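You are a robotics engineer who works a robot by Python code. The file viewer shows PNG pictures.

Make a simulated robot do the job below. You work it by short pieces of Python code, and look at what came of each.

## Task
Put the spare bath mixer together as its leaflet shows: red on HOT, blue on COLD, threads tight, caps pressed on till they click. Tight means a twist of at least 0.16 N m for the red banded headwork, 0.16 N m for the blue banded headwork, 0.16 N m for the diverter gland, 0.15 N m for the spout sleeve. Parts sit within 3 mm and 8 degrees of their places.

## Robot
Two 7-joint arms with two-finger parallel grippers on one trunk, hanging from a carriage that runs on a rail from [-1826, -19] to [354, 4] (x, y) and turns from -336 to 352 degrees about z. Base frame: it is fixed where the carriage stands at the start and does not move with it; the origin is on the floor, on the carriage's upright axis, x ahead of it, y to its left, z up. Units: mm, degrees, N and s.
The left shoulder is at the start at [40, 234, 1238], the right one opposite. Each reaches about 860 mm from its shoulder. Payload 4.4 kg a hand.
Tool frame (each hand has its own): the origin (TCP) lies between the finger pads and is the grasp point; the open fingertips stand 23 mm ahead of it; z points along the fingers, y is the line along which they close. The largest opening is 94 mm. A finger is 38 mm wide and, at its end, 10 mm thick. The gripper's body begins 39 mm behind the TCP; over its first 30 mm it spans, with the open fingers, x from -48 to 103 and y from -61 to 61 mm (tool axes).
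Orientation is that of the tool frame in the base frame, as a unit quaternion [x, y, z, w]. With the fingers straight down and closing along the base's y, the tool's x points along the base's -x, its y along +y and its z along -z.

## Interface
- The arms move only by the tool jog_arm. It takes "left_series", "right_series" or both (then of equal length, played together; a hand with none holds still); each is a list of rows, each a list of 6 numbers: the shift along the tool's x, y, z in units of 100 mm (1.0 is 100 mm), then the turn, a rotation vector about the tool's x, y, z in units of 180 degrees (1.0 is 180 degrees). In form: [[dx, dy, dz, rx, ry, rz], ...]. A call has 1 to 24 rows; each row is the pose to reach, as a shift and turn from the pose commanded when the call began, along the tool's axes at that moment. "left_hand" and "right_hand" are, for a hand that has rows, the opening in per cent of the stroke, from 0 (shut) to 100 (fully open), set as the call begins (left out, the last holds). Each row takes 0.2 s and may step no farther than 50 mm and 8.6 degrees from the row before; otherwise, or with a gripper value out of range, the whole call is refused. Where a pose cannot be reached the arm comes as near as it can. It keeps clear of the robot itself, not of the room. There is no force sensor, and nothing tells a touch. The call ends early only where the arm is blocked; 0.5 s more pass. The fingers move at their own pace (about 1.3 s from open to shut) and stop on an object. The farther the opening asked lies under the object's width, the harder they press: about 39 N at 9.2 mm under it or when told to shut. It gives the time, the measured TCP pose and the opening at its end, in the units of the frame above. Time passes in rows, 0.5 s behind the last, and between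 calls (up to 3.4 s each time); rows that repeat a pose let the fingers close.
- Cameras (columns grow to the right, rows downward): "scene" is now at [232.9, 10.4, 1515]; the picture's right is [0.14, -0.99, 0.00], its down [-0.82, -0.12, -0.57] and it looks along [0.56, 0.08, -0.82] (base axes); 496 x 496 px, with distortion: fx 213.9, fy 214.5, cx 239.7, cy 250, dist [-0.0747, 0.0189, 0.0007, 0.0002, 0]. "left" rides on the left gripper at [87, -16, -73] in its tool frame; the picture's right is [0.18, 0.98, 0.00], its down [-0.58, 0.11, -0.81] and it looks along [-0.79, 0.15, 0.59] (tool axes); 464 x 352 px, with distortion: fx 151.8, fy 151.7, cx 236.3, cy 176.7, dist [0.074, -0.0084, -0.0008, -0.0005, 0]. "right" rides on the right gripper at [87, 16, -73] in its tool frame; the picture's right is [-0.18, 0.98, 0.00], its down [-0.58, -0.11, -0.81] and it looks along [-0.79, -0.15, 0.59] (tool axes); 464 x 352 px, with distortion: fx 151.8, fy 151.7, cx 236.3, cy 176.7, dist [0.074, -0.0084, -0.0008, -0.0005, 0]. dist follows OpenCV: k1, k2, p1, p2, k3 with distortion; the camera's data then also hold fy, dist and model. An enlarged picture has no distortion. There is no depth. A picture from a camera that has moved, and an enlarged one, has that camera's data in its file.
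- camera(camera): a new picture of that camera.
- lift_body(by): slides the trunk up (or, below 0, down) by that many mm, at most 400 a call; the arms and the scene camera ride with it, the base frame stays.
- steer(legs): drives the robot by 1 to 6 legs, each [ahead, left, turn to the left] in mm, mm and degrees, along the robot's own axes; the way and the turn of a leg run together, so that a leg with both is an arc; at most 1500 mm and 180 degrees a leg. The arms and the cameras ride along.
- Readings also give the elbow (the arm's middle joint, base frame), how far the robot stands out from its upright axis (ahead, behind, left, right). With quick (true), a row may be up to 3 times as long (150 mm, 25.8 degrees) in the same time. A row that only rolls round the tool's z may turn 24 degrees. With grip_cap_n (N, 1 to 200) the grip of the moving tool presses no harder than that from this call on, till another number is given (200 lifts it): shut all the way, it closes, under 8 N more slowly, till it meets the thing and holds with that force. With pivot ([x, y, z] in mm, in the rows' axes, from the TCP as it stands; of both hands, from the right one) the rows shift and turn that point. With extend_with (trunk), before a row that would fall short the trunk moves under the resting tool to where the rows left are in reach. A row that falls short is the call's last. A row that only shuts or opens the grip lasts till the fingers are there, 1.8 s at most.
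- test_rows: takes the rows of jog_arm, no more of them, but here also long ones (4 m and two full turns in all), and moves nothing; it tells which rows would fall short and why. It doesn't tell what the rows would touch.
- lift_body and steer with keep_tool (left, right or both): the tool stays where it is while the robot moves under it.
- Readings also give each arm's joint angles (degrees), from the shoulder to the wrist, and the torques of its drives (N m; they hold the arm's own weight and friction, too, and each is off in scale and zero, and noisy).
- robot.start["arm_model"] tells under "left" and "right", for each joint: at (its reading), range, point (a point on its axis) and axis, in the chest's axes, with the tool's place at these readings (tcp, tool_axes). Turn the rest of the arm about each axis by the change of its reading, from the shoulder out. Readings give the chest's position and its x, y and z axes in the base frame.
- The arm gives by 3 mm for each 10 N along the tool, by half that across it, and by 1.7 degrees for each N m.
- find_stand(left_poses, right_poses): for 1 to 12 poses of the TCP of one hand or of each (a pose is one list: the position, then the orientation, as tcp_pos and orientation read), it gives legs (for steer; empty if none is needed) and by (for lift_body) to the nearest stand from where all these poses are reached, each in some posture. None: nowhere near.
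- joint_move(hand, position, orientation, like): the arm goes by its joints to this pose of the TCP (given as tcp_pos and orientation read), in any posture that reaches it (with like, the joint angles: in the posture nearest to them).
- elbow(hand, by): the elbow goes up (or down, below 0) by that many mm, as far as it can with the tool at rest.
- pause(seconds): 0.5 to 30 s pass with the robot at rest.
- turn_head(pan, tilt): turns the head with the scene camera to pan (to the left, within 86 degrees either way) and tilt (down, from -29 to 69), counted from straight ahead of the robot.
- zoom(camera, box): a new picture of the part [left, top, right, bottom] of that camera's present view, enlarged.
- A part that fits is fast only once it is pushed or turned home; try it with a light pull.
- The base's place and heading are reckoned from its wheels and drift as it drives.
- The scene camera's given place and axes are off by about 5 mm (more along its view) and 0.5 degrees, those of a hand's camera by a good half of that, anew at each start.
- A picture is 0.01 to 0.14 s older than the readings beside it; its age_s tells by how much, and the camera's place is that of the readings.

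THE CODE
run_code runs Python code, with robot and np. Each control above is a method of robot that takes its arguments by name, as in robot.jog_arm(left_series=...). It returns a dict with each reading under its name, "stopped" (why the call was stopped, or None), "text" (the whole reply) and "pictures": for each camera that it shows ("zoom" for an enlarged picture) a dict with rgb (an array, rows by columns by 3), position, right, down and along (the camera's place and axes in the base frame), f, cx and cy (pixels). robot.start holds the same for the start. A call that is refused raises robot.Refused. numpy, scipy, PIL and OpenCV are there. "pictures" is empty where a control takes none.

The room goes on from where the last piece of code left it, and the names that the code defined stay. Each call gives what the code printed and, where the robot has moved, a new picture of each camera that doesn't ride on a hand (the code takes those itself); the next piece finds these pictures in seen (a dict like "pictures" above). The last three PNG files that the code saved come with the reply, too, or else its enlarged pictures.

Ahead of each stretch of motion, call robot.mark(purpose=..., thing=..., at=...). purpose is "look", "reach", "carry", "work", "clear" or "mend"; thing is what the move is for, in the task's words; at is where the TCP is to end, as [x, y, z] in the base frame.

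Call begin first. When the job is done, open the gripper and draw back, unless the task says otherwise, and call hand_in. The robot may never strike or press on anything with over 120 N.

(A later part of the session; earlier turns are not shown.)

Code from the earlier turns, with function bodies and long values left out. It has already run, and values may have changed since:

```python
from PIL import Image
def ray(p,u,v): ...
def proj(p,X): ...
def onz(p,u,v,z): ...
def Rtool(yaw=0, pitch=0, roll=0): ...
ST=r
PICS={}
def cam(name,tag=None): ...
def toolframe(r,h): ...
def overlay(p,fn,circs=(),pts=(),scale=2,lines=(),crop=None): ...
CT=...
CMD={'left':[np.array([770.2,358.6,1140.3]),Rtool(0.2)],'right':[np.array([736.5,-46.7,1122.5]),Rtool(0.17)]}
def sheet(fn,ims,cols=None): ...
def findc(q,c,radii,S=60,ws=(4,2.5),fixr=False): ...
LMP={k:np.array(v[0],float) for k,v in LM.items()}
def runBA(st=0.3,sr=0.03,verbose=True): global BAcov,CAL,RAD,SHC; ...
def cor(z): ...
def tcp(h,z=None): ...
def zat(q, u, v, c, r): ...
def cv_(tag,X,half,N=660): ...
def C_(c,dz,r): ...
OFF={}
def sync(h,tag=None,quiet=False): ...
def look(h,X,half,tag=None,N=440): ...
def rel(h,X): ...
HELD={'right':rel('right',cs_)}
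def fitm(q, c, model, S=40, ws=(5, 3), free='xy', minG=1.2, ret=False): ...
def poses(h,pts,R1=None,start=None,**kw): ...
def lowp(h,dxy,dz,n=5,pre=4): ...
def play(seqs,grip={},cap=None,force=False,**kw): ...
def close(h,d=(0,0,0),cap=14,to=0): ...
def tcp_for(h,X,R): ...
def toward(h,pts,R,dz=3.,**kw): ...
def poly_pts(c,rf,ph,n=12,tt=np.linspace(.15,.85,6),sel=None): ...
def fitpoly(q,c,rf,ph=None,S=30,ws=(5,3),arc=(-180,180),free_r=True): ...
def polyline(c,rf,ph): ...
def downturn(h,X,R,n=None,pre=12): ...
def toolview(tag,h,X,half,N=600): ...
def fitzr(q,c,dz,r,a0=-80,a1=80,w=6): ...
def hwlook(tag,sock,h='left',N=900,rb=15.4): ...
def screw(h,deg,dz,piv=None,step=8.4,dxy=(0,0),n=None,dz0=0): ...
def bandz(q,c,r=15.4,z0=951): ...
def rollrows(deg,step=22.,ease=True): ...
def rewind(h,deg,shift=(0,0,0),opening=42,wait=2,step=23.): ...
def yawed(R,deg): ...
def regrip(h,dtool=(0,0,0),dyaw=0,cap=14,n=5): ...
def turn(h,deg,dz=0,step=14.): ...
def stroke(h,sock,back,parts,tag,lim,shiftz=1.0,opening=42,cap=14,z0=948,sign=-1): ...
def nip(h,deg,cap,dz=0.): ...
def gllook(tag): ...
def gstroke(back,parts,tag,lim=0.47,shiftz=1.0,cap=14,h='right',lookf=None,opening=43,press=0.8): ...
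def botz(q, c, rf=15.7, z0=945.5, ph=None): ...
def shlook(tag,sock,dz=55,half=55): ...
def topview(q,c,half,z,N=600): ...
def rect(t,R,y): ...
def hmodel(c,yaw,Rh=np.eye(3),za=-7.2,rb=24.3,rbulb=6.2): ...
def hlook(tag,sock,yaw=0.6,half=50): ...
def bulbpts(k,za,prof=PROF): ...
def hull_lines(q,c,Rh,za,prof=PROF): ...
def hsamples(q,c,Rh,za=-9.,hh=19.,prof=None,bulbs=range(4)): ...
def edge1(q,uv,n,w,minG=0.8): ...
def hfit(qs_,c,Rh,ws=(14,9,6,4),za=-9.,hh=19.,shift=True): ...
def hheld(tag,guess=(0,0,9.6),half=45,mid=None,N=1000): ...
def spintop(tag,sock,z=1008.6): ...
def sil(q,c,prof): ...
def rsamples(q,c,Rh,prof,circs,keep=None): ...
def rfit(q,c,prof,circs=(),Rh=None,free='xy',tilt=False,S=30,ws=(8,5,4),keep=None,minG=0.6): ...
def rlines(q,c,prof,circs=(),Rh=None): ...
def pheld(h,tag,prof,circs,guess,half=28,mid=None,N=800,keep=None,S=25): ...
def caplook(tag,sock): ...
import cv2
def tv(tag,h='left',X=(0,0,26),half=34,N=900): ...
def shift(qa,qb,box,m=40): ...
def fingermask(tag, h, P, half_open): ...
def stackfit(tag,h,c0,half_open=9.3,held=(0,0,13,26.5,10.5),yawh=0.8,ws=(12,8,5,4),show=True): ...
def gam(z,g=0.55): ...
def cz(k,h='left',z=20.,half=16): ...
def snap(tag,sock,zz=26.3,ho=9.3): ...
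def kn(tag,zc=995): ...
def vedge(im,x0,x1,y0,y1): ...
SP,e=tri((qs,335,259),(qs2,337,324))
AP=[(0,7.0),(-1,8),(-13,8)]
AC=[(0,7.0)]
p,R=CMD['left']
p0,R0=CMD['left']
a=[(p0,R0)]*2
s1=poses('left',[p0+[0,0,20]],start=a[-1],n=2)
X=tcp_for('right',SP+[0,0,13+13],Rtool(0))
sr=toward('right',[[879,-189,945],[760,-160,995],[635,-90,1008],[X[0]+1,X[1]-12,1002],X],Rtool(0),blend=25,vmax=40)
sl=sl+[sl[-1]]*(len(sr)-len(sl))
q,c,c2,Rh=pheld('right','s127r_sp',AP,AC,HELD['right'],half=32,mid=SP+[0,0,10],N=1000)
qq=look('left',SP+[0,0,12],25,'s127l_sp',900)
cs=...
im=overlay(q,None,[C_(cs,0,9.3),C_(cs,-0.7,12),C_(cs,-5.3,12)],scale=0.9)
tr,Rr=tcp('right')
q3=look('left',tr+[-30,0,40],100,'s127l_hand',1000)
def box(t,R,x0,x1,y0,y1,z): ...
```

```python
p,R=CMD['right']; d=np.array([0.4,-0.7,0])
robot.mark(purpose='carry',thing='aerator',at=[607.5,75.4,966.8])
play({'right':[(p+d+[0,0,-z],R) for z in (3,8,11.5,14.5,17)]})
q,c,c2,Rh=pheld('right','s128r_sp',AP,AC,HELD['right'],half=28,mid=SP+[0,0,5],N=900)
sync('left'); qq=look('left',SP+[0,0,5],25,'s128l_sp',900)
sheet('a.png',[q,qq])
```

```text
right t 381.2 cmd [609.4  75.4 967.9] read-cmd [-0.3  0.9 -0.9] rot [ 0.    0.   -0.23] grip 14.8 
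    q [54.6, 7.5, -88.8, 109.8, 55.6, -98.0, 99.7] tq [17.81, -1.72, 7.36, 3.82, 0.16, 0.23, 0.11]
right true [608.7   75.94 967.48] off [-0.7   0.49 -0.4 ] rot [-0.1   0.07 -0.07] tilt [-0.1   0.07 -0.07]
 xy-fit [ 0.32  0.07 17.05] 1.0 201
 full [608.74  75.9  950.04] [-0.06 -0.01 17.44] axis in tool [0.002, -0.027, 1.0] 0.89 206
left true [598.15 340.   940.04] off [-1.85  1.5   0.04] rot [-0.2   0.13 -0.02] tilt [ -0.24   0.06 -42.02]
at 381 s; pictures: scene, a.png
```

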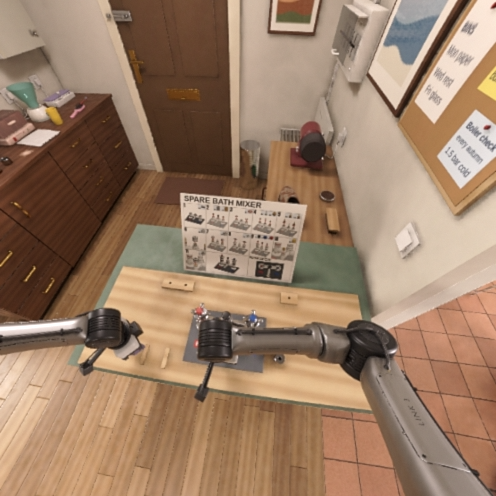

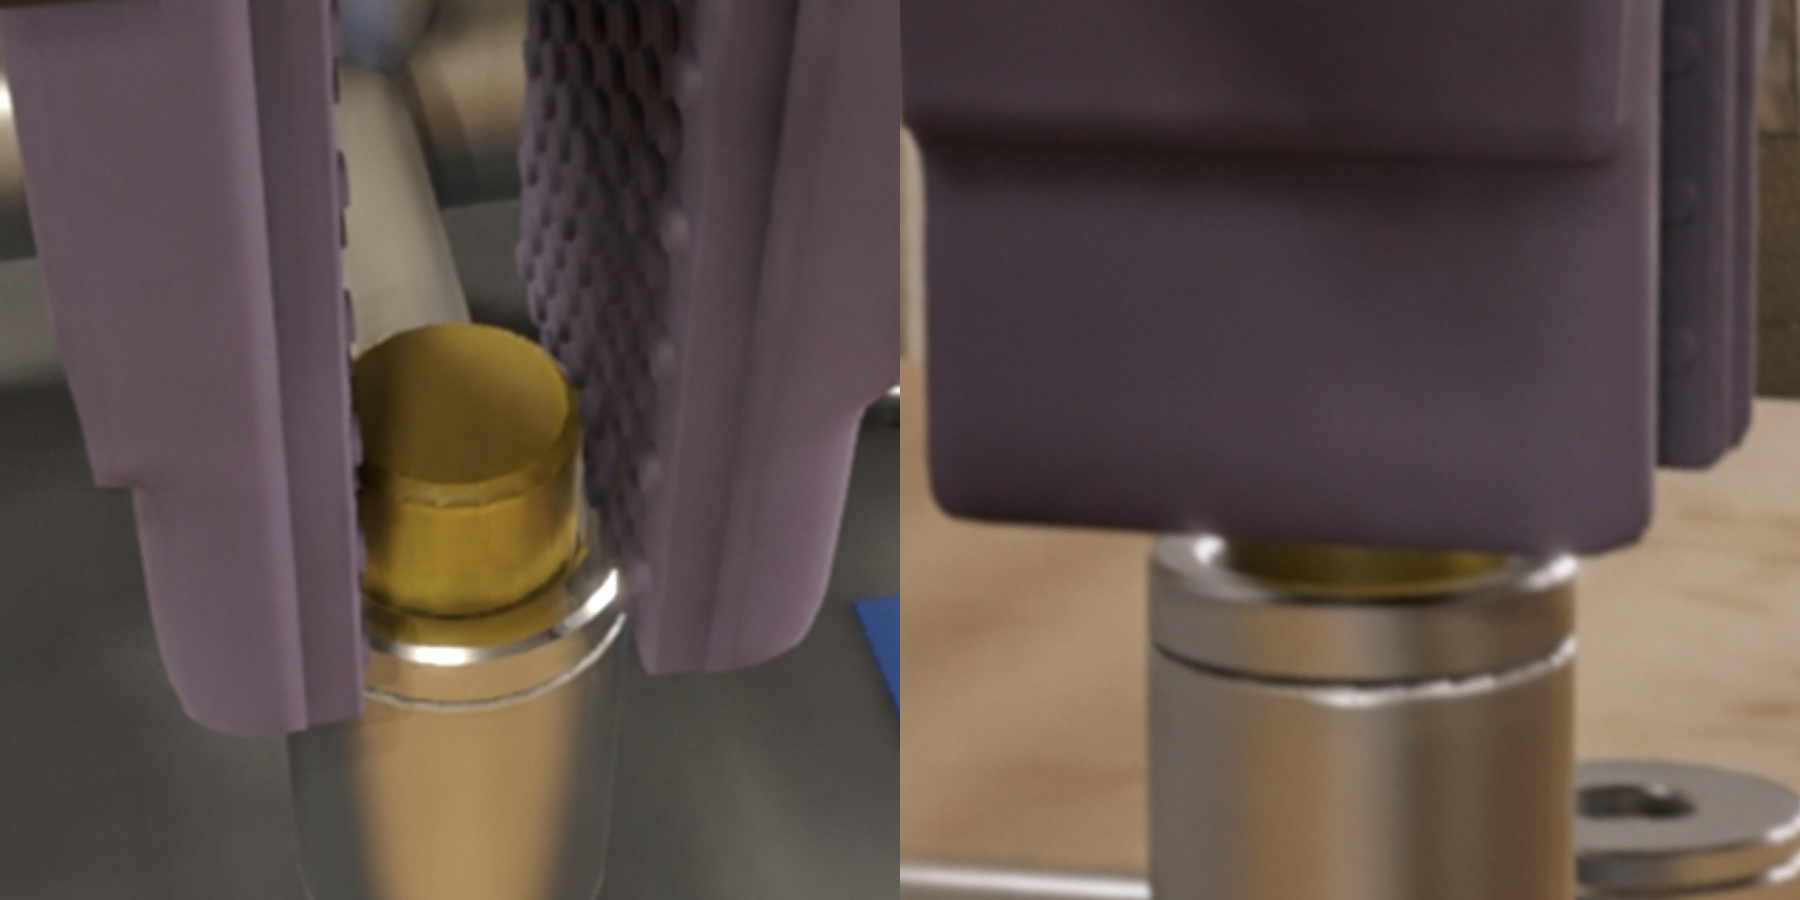

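```python
p0,R0=CMD['right']
robot.mark(purpose='clear',thing='aerator in the spout',at=[608.7,75.9,992.0])
a=[(p0+[0,0,-1.0],R0)]*3
s1=poses('right',[p0+[0,0,24]],start=a[-1],n=2)
play({'right':a+s1},grip={'right':44})
sync('right'); q=look('right',SP+[0,0,5],28,'s129r_sp',800); sync('left'); qq=look('left',SP+[0,0,5],25,'s129l_sp',800)
sheet('a.png',[q,qq])
tr0=np.array([873.5,-46.5,889.6]); Rr0=Rtool(0); cpos=tr0+Rr0@np.array([87,16,-73.])
qa=cv_('s103l_cold',cpos,40,600); qb=cv_('s95_scene',cpos+[0,0,32],60,600); qc=cv_('s82_rf',np.array([800.2,-190.6,1030])+Rr0@np.array([87,16,-73.]),40,600)
sheet('b.png',[overlay(qa,None,pts=[proj(qa,cpos)],lines=[box(tr0,Rr0,72,103,2,30,-60)],scale=1),qb,qc])
```

```text
right t 383.2 cmd [609.4  75.4 991.9] read-cmd [-1.1  1.1 -1.9] rot [-0.   -0.11 -0.23] grip 43.9 
    q [55.9, 7.2, -86.9, 111.9, 57.7, -100.6, 100.9] tq [18.6, -2.34, 7.94, 3.33, 0.31, 0.15, 0.22]
right true [607.74  75.56 990.81] off [-1.66  0.11 -1.07] rot [ 0.09  0.08 -0.21] tilt [ 0.09  0.08 -0.21]
left true [598.36 340.   940.06] off [-1.64  1.5   0.06] rot [-0.2   0.13 -0.01] tilt [ -0.24   0.05 -42.01]
at 383 s; pictures: scene, a.png, b.png
```

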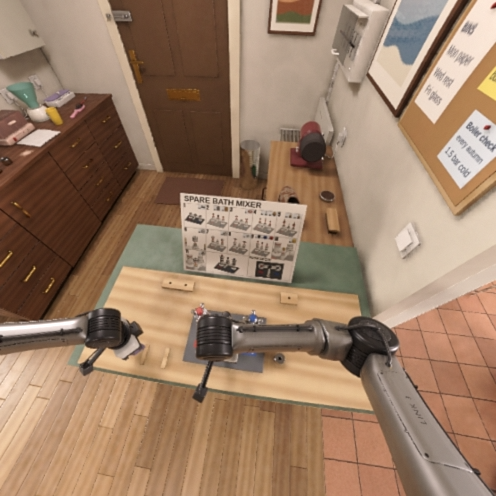

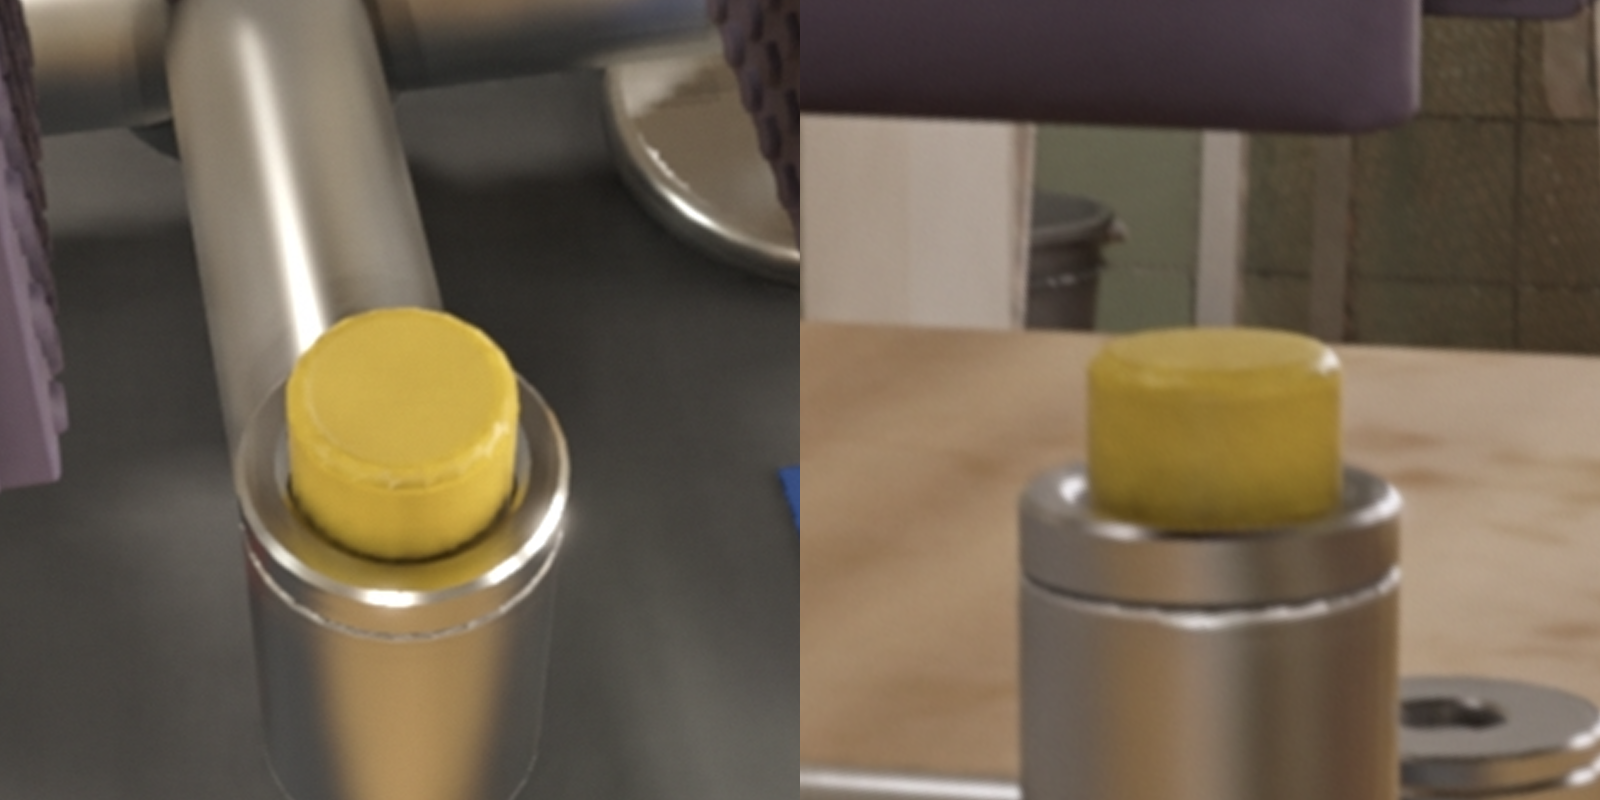

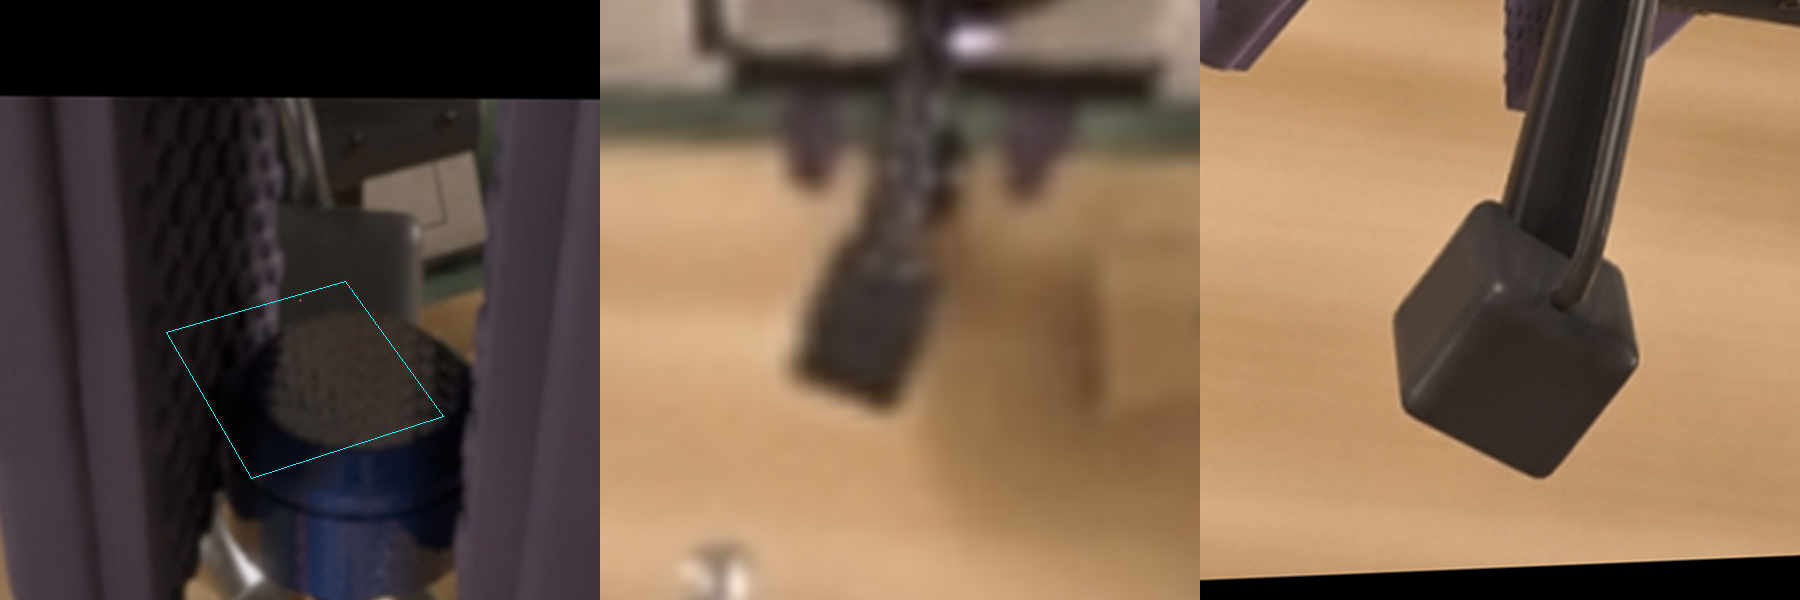

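```python
p=cam('scene','s129_scene')
z=robot.zoom(camera='scene',box=[183,246,209,272])['pictures']['zoom']; z['cam']='scene'; PICS['s129_p11']=z; zc=cor(z)
# leaflet plane
n=np.cross([ -0.0105,1,0],[0.55,0,1]); n=n/np.linalg.norm(n); P0=np.array([908.0,-91.5,864.5]); o,d=ray(zc,248,270); C=o+d*((P0-o)@n)/(d@n); print(C)
ey=np.array([0.0105,-1,0]); ez=np.array([0.55,0,1.]); ez/=np.linalg.norm(ez)
s=np.linspace(-32,32,1000); U,V=np.meshgrid(s,s); uv=proj(zc,(C+U[...,None]*ey-V[...,None]*ez).reshape(-1,3)).reshape(1000,1000,2).astype(np.float32)
Image.fromarray(cv2.remap(zc['rgb'],uv[...,0],uv[...,1],cv2.INTER_CUBIC)).save('a.png')
```

```text
[923.61 238.82 899.18]
at 383 s; pictures: a.png
```

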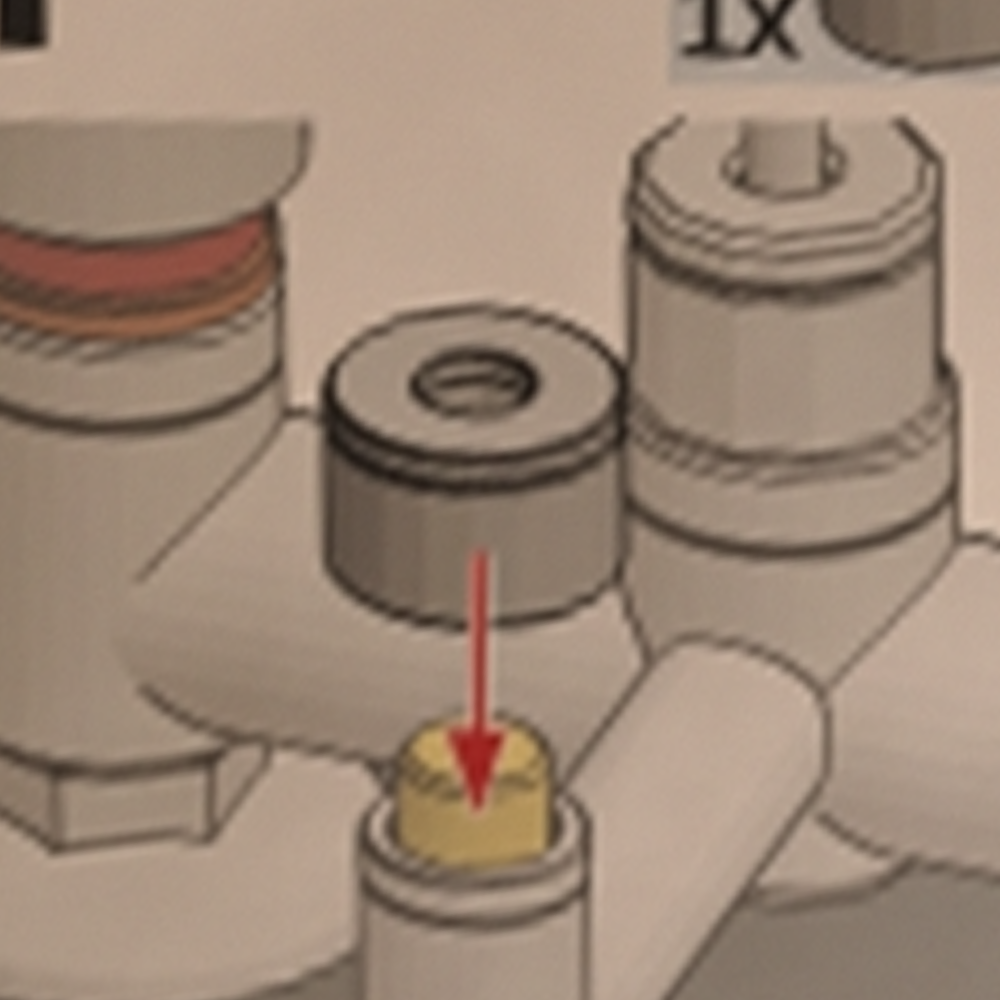

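```python
OFF['right']=(np.array([-0.7,0.2,-0.3]),np.eye(3))
SL=LMP['sleeve']
robot.mark(purpose='reach',thing='spout sleeve',at=[630.3,-96.4,924.0])
seq=toward('right',[[613,30,1000],[628,-86,965],[630.3,-96.4,924]],Rtool(100),blend=22,vmax=32,rot_span=(0.0,0.97))
print(len(seq),[(s[0].round(0),round(float(np.degrees(np.arctan2(-s[1][1,0],-s[1][0,0]))))) for s in seq])
play({'right':seq},grip={'right':46})
sync('right','s130_right'); q=look('right',SL+[0,0,-7],35,'s130r_sl',900)
c,rr,e=findc(q,SL,[14.3,6.2],S=40); print(c,rr,e,rel('right',c))
sheet('a.png',[overlay(q,None,[C_(c,0,rr[0]),C_(c,0,rr[1]),C_(c,-21.3,15.8)],scale=1)])
```

```text
19 [(array([610.,  72., 992.]), 2), (array([610.,  65., 994.]), 6), (array([612.,  52., 996.]), 12), (array([613.,  38., 998.]), 19), (array([615.,  24., 997.]), 26), (array([616.,  10., 994.]), 34), (array([618.,  -3., 990.]), 41), (array([620., -17., 986.]), 48), (array([621., -30., 982.]), 55), (array([623., -44., 978.]), 62), (array([625., -57., 974.]), 70), (array([627., -71., 970.]), 77), (array([628., -82., 962.]), 84), (array([630., -90., 950.]), 91), (array([630., -94., 938.]), 98), (array([631., -96., 930.]), 100), (array([631., -97., 927.]), 100), (array([631., -97., 926.]), 100), (array([631., -97., 924.]), 100)]
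right t 387.3 cmd [631.  -96.6 924.3] read-cmd [ 0.   0.9 -0.2] rot [-0.1   0.24 -0.18] grip 46.1 
    q [66.8, 33.0, -107.2, 120.6, 57.3, -76.0, -4.9] tq [18.2, 2.2, 7.57, 3.28, 0.14, 0.16, 0.19]
right true [634.46 -94.21 923.27] off [ 3.46  2.39 -1.03] rot [-0.05  0.22 -0.27] tilt [ 0.16  0.21 99.73]
[633.31 -97.78 881.71] [14.11  5.94] 0.6501480995851661 [ 3.32  1.57 41.56]
at 387 s; pictures: scene, a.png
```

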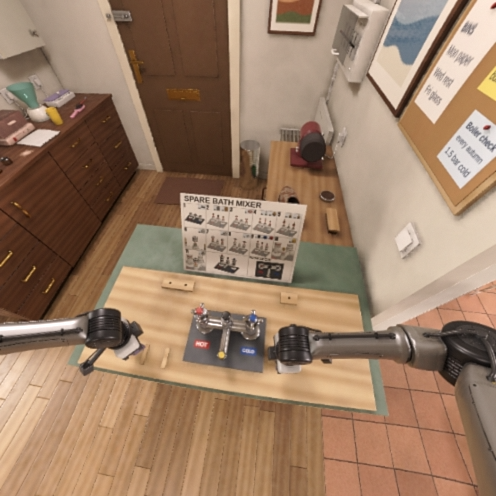

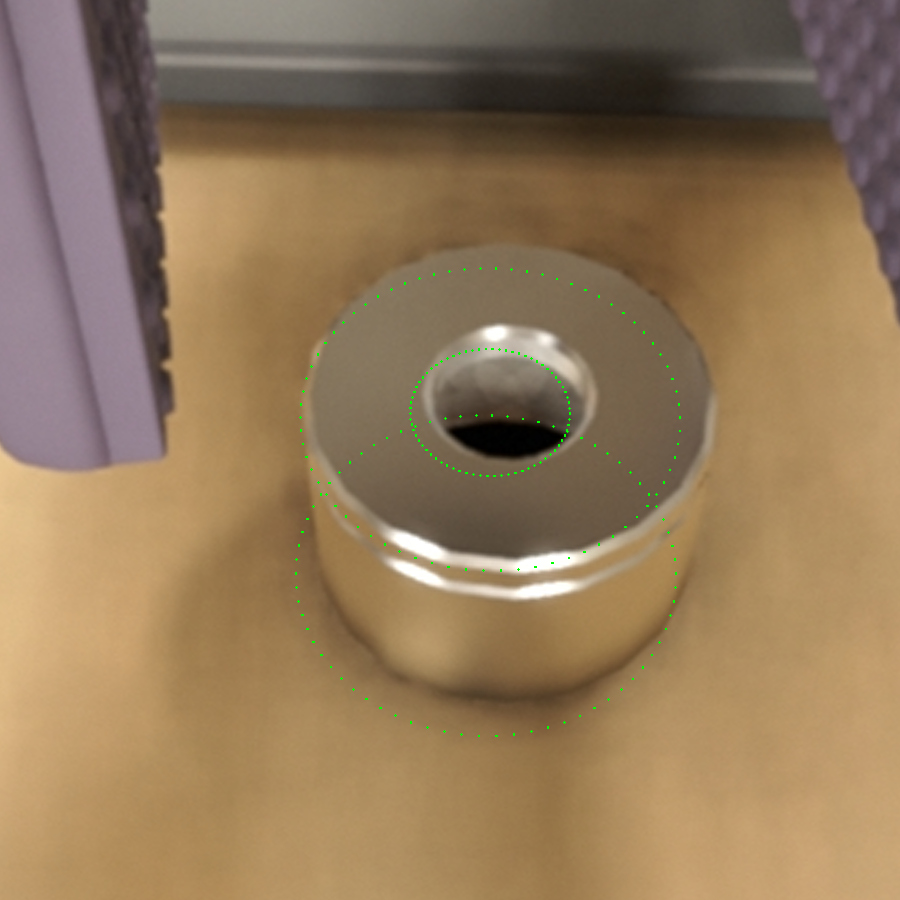

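```python
c0=onz(q,510,392,881.0); c,rr,e=findc(q,c0,[14.8,6.4],S=0,ws=(8,5,3)); print(c,rr,e,rel('right',c),zat(q,500,697,c,15.5))
t_,R_=toolframe(ST,'right'); print('reading',t_,'camera-based',tcp('right')[0])
cam('scene'); qs=cv_('s129_scene',SL,35,300)
print([k for k in PICS if 'sleeve' in k])
qo=cv_('s2r_sleeve',SL+[0,0,-7],35,900)
sheet('a.png',[overlay(q,None,[C_(c,0,rr[0]),C_(c,0,rr[1]),C_(c,-20,15.5)],scale=1),overlay(qo,None,[C_(SL,0,rr[0]),C_(SL,0,rr[1]),C_(SL,-21,15.5)],scale=1)])
print(CAL['right'],CT['right']['pos'])
```

```text
[634.73 -95.43 881.  ] [14.93  6.54] 0.4624109267332066 [ 1.24 -0.23 42.27] 861.9085162877492
reading [631.  -95.7 924.1] camera-based [634.46 -94.21 923.27]
['s2r_sleeve']
[-3.51 -2.04 -2.72 -0.   -0.32  0.06] [ 90.4  16.  -73.6]
at 387 s; pictures: a.png
```

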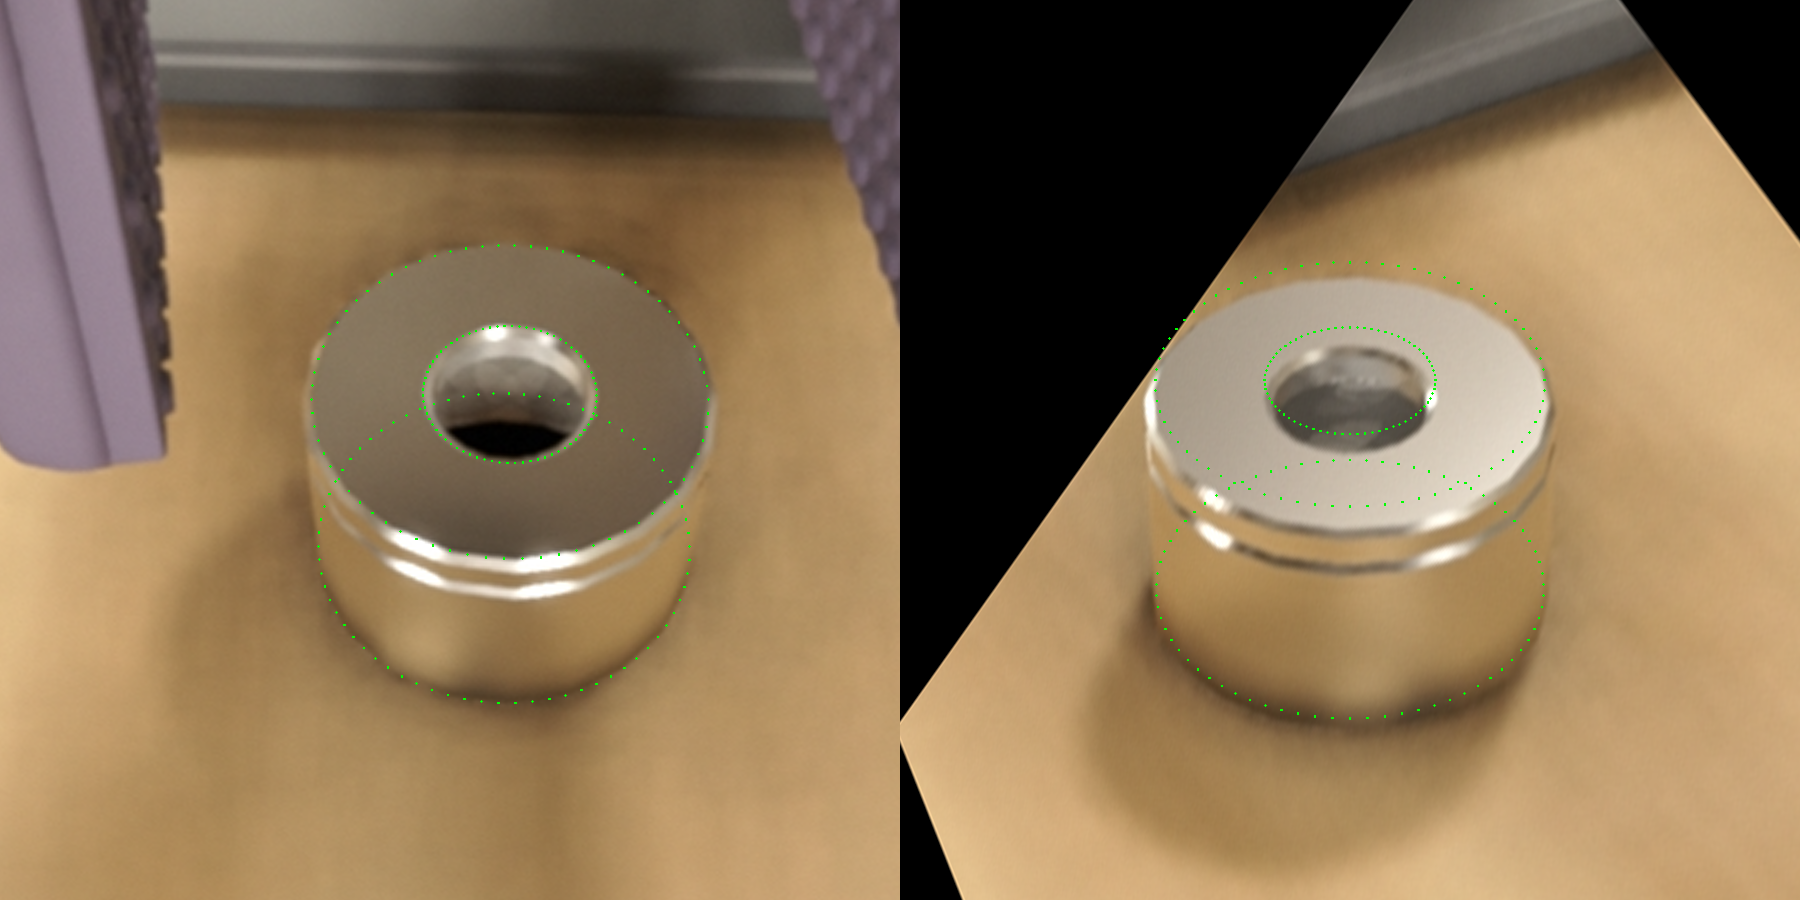

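```python
SLP=[(0,15.05),(-0.7,15.7),(-19.3,15.7)]; SLC=[(0,15.05),(0,6.55)]
cs=onz(q,*proj(q,c),879.8); v=rel('right',cs); print(v)
r_=rfit(q,cs,SLP,SLC,free='xyz',S=0); print(rel('right',r_[0]),r_[2:])
d=CMD['right'][1]@np.r_[v[:2],0]
robot.mark(purpose='reach',thing='spout sleeve',at=[631.0,-96.5,892.0])
play({'right':lowp('right',d[:2],-(v[2]-12.0),n=4,pre=12)})
close('right',cap=14)
q,c,c2,Rh=pheld('right','s131r_sl',SLP,SLC,(0,0,12),half=30)
sheet('a.png',[overlay(q,None,lines=rlines(q,c2,SLP,SLC,Rh),scale=1)])
```

```text
[ 0.32 -0.4  43.47]
[ 0.78 -0.3  42.87] (0.73, 389)
right t 388.4 cmd [631.4 -96.8 892.8] read-cmd [-0.5  1.4 -0.5] rot [-0.1   0.24 -0.18] grip 46.1 
    q [64.7, 31.8, -109.4, 116.6, 54.8, -72.8, -5.6] tq [18.26, 2.3, 7.24, 3.37, 0.1, 0.15, 0.25]
right t 390.4 cmd [631.4 -96.8 892.8] read-cmd [-0.2  1.4 -0.6] rot [-0.1   0.24 -0.18] grip 31.3 
    q [64.7, 31.8, -109.4, 116.6, 54.8, -72.8, -5.7] tq [18.08, 2.62, 7.18, 3.11, 0.12, 0.16, 0.21]
right true [633.92 -93.58 891.41] off [ 2.48  3.27 -1.43] rot [-0.02  0.17 -0.26] tilt [ 0.13  0.15 99.74]
 xy-fit [ 0.68  0.26 12.  ] 0.96 423
 full [633.77 -94.7  879.76] [ 1.08  0.3  11.65] axis in tool [-0.002, -0.001, 1.0] 0.55 427
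at 390 s; pictures: scene, a.png
```

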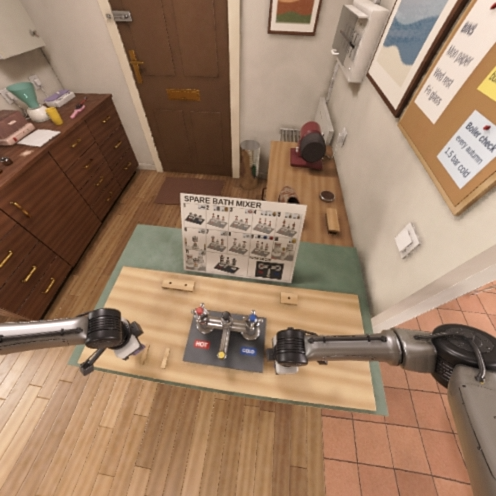

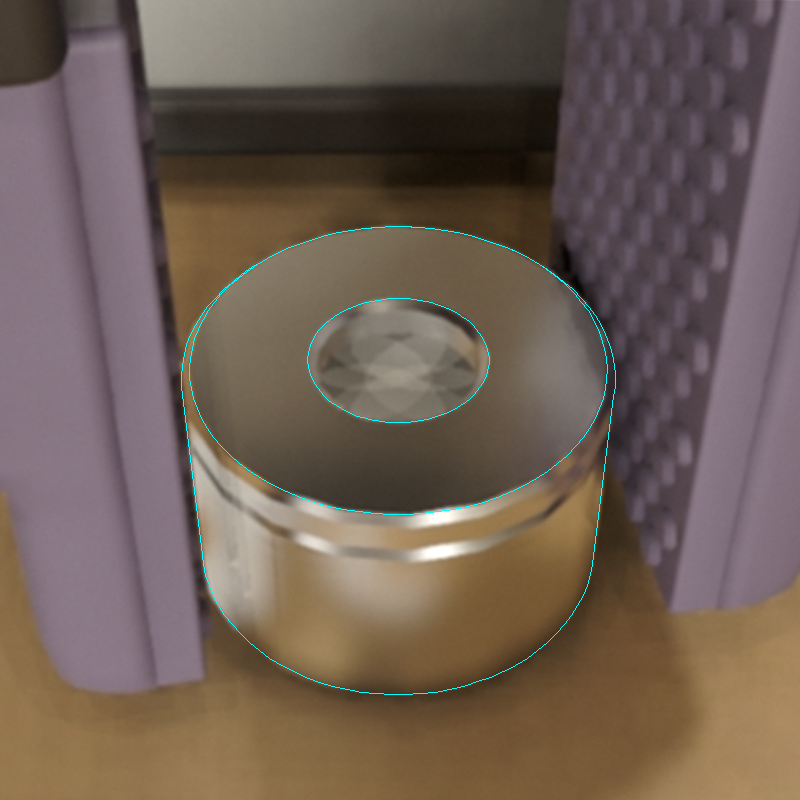

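```python
HELD['right']=np.array([0.9,0.3,11.8]); print(robot.start['arm_model']['right'][6] if isinstance(robot.start['arm_model']['right'],list) else [j['range'] for j in robot.start['arm_model']['right']['joints']])
OFF['right']=(np.array([0.,0.7,-0.5]),np.eye(3))
RS=Rtool(250); X=tcp_for('right',[608.6,76.0,950.8+9+19.3],RS); print(X)
seq=toward('right',[[631,-95,975],[615,10,1003],[X[0]+0.5,X[1]-8,1003],X],RS,blend=20,vmax=36,rot_span=(0.0,0.99),wmax=8.4)
print(len(seq),[(s[0].round(0).tolist(),round(float(np.degrees(np.arctan2(-s[1][1,0],-s[1][0,0])))%360)) for s in seq])
```

```text
Traceback (most recent call last):
  File "code188", line 1, in <module>
    HELD['right']=np.array([0.9,0.3,11.8]); print(robot.start['arm_model']['right'][6] if isinstance(robot.start['arm_model']['right'],list) else [j['range'] for j in robot.start['arm_model']['right']['joints']])
                                                                                                                                                                       ~~~~~~~~~~~~~~~~~~~~~~~~~~~~~~~~~^^^^^^^^^^
KeyError: 'joints'
at 390 s; pictures: none, as the robot has not moved
```

```python
HELD['right']=np.array([0.9,0.3,11.8]); am=robot.start['arm_model']['right']; print({k:(v['range'] if isinstance(v,dict) and 'range' in v else None) for k,v in am.items()} if not 'range' in am else am['range'])
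OFF['right']=(np.array([0.,0.7,-0.5]),np.eye(3))
RS=Rtool(250); X=tcp_for('right',[608.6,76.0,950.8+9+19.3],RS); print(X)
```

```text
[[-66.0, 170.0], [-23.0, 147.0], [-147.0, 147.0], [2.0, 144.0], [-164.0, 164.0], [-115.0, 115.0], [-172.0, 172.0]]
[608.01  75.26 990.9 ]
at 390 s; pictures: none, as the robot has not moved
```

```python
seq=toward('right',[[631,-95,975],[615,10,1003],[X[0]+0.5,X[1]-8,1003],X],RS,blend=20,vmax=36,rot_span=(0.0,1.0),wmax=8.3)
print(len(seq),[(s[0].round(0).tolist(),round(float(np.degrees(np.arctan2(-s[1][1,0],-s[1][0,0])))%360)) for s in seq])
robot.mark(purpose='carry',thing='spout sleeve',at=[float(x) for x in X.round(1)])
play({'right':seq})
q,c,c2,Rh=pheld('right','s132r_sp',SLP,SLC,HELD['right'],half=38,mid=SP+[0,0,18],N=1000)
sync('left'); qq=look('left',SP+[0,0,14],28,'s132l_sp',900)
sheet('a.png',[overlay(q,None,lines=rlines(q,c2,SLP,SLC,Rh),scale=0.9),qq])
```

```text
23 [([631.0, -97.0, 896.0], 102), ([631.0, -97.0, 904.0], 106), ([631.0, -97.0, 916.0], 114), ([631.0, -96.0, 930.0], 122), ([631.0, -96.0, 944.0], 130), ([631.0, -96.0, 958.0], 138), ([630.0, -92.0, 971.0], 146), ([629.0, -81.0, 979.0], 155), ([627.0, -68.0, 983.0], 163), ([625.0, -54.0, 987.0], 171), ([623.0, -41.0, 990.0], 179), ([621.0, -28.0, 994.0], 187), ([619.0, -14.0, 997.0], 195), ([617.0, -1.0, 1000.0], 204), ([615.0, 13.0, 1003.0], 212), ([613.0, 26.0, 1003.0], 220), ([611.0, 40.0, 1004.0], 228), ([610.0, 54.0, 1003.0], 236), ([609.0, 66.0, 1001.0], 244), ([608.0, 72.0, 997.0], 248), ([608.0, 75.0, 994.0], 250), ([608.0, 75.0, 993.0], 250), ([608.0, 75.0, 991.0], 250)]
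right t 395.4 cmd [608.   74.6 991.4] read-cmd [ 1.5  2.2 -0.4] rot [-0.07  0.09 -0.04] grip 30.9 
    q [86.9, 0.8, -116.3, 111.8, 76.6, -67.1, -135.3] tq [20.09, 1.61, 8.52, 0.37, 0.12, 0.25, 0.21]
right true [605.83  79.43 990.34] off [-2.18  4.88 -1.06] rot [-0.    0.09  0.  ] tilt [  -0.09    0.06 -110.  ]
 xy-fit [ 1.08  0.29 11.8 ] 1.0 448
 full [606.56  80.5  978.73] [ 1.26  0.34 11.61] axis in tool [0.003, -0.001, 1.0] 0.95 444
left true [598.13 339.81 939.93] off [-1.87  1.31 -0.07] rot [-0.2   0.15 -0.01] tilt [ -0.24   0.07 -42.01]
at 395 s; pictures: scene, a.png
```

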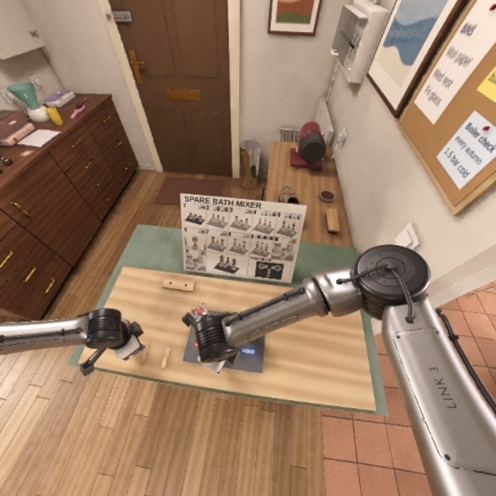

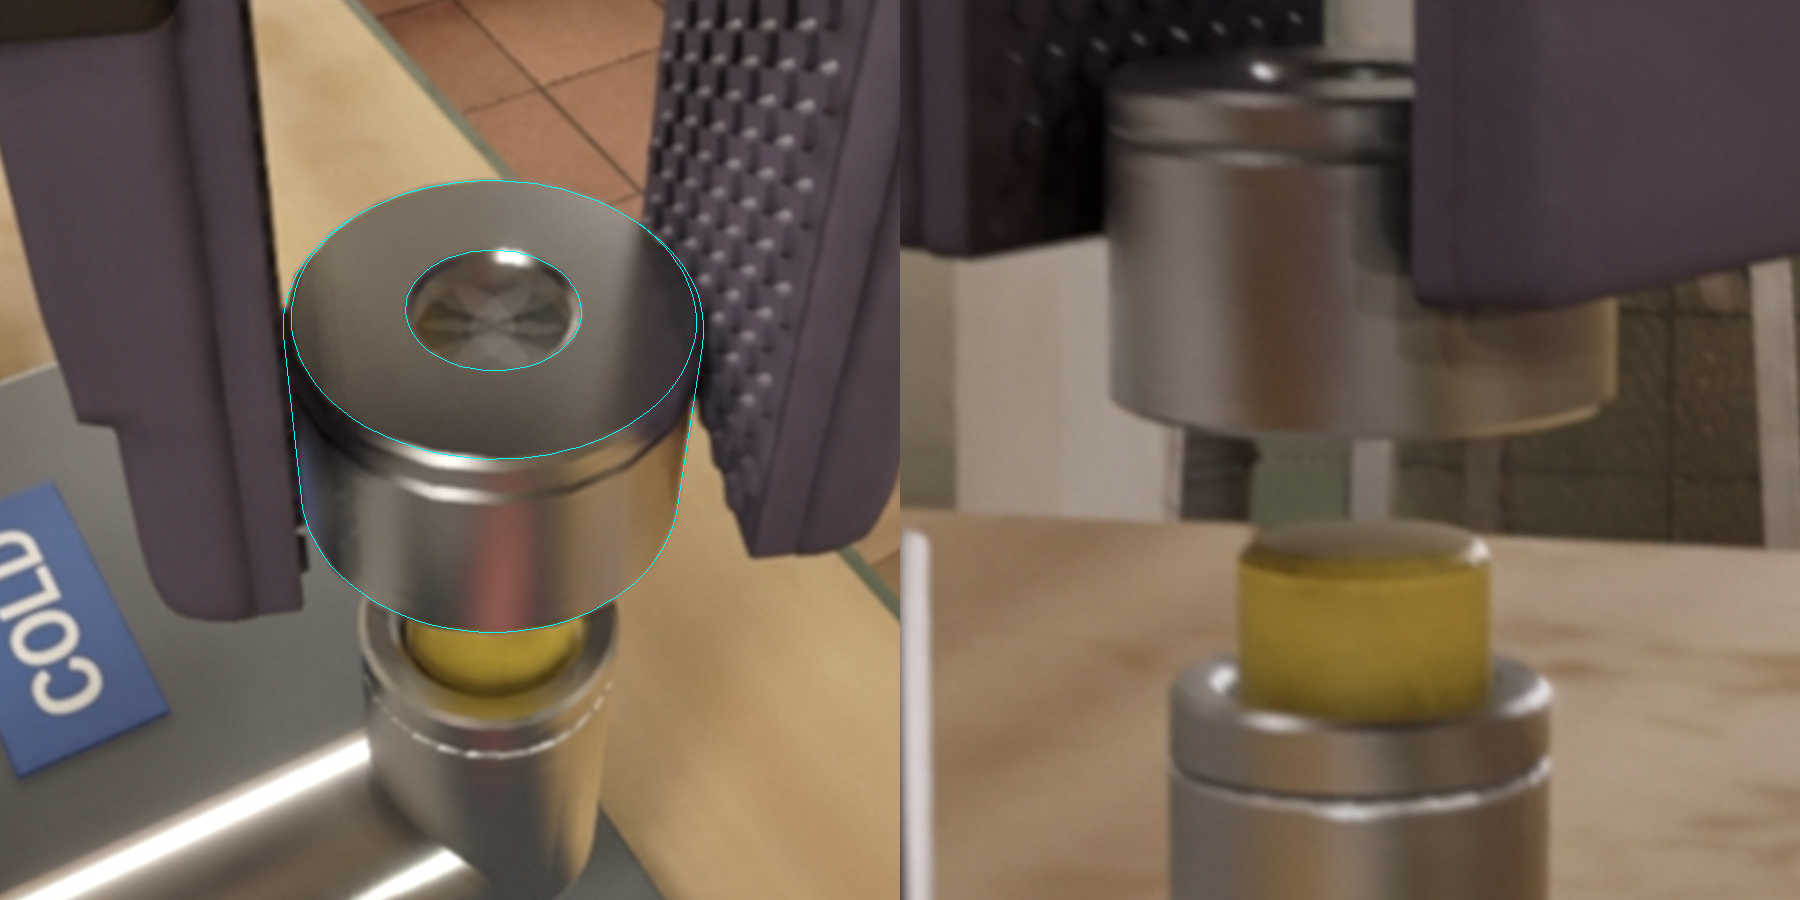

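```python
bot=c2-Rh[:,2]*19.3
SPM=[(-0.7,12,-95,-45),(-0.7,12,45,95),(-5.3,12,-70,70)]
cs,e,n=fitm(q,np.r_[bot[:2],bot[2]-18.7],SPM,S=15); print(cs,e,n,'need',cs-bot)
sheet('a.png',[overlay(q,None,[C_(cs,0,9.3),C_(cs,-0.7,12),C_(cs,-5.3,12)],scale=1)])
```

```text
[606.39  80.92 940.73] 0.63 114 need [ -0.13   0.37 -18.7 ]
at 395 s; pictures: a.png
```

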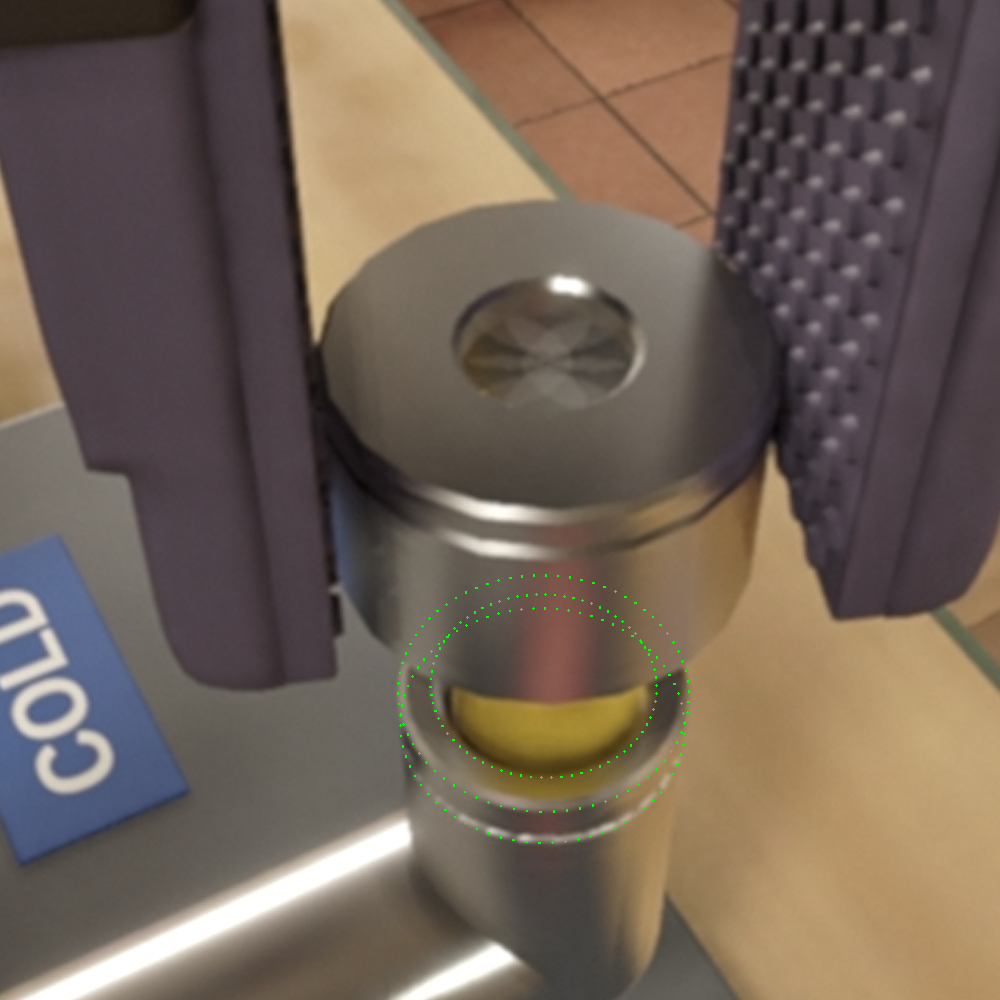

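```python
p,R=CMD['right']; d=np.array([0.0,0.3,0])
robot.mark(purpose='carry',thing='spout sleeve',at=[608.5,76.0,971.0])
play({'right':[(p+d+[0,0,-z],R) for z in (3,9,14,17,19,21)]})
def sllook(tag,guess=None):
    q,c,c2,Rh=pheld('right',tag+'r',SLP,SLC,HELD['right'] if guess is None else guess,half=34,N=800)
    cam('left'); qq=look('left',SP+[0,0,2],28,tag+'l',800)
    return q,c2,qq,overlay(q,None,lines=rlines(q,c2,SLP,SLC,Rh),scale=1)
q,c2,qq,im=sllook('s133'); sheet('a.png',[im,gam(qq,0.75)])
```

```text
right t 396.9 cmd [608.   74.9 970.4] read-cmd [-0.5  0.7 -2. ] rot [-0.09 -0.07 -0.11] grip 31.5 
    q [84.6, 0.2, -118.1, 110.0, 74.3, -66.0, -135.3] tq [19.86, 0.62, 8.98, 1.18, 0.35, 0.17, 0.17]
right true [606.62  78.58 967.53] off [-1.39  3.72 -2.87] rot [-0.03 -0.07 -0.09] tilt [   0.05   -0.08 -110.09]
 xy-fit [ 1.55  0.37 11.8 ] 0.95 388
 full [607.46  79.84 955.77] [ 1.48  0.33 11.77] axis in tool [0.011, 0.005, 1.0] 0.64 395
at 397 s; pictures: scene, a.png
```

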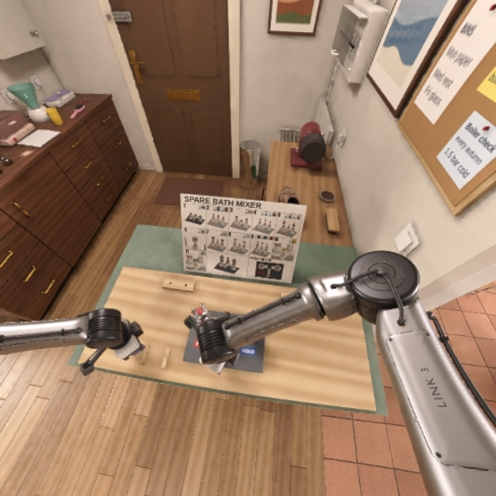

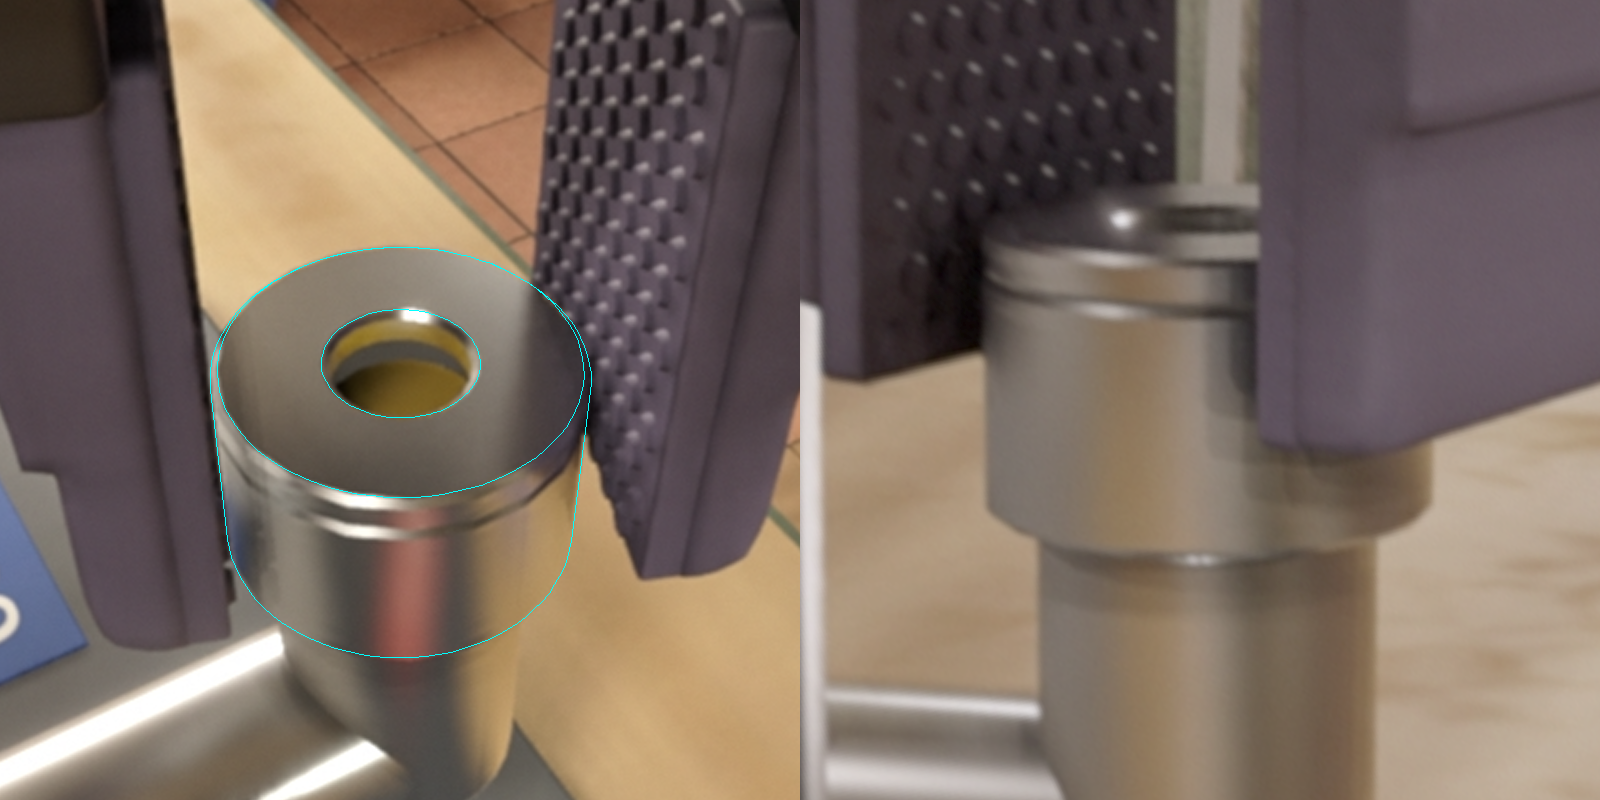

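```python
p,R=CMD['right']
play({'right':[(p+[0,0,-z],R) for z in (1.5,3)]})
q2,c2,qq2,im=sllook('s134')
def sdrop(qa,qb):
    a=shift(qa,qb,(170,470,330,570),45); b=shift(qa,qb,(30,660,280,790),45); return a,b,(a[1]-b[1])/14.3
print(sdrop(qq,qq2))
sheet('a.png',[im,gam(qq2,0.75)])
```

```text
right t 397.5 cmd [608.   74.9 967.4] read-cmd [-0.5  0.7  1. ] rot [-0.09 -0.07 -0.04] grip 31.4 
    q [84.6, 0.2, -118.1, 109.9, 74.3, -66.0, -135.3] tq [18.75, 0.49, 7.88, 0.17, 0.14, 0.43, 0.16]
right true [606.65  78.63 967.57] off [-1.36  3.77  0.17] rot [-0.05 -0.06 -0.06] tilt [   0.03   -0.09 -110.06]
 xy-fit [ 1.51  0.33 11.8 ] 0.97 386
 full [607.42  79.82 955.71] [ 1.39  0.3  11.86] axis in tool [0.009, 0.003, 1.0] 0.76 391
(array([1.34, 0.95, 1.  ]), array([ 1.72, -0.9 ,  1.  ]), np.float64(0.12937062937062938))
at 398 s; pictures: scene, a.png
```

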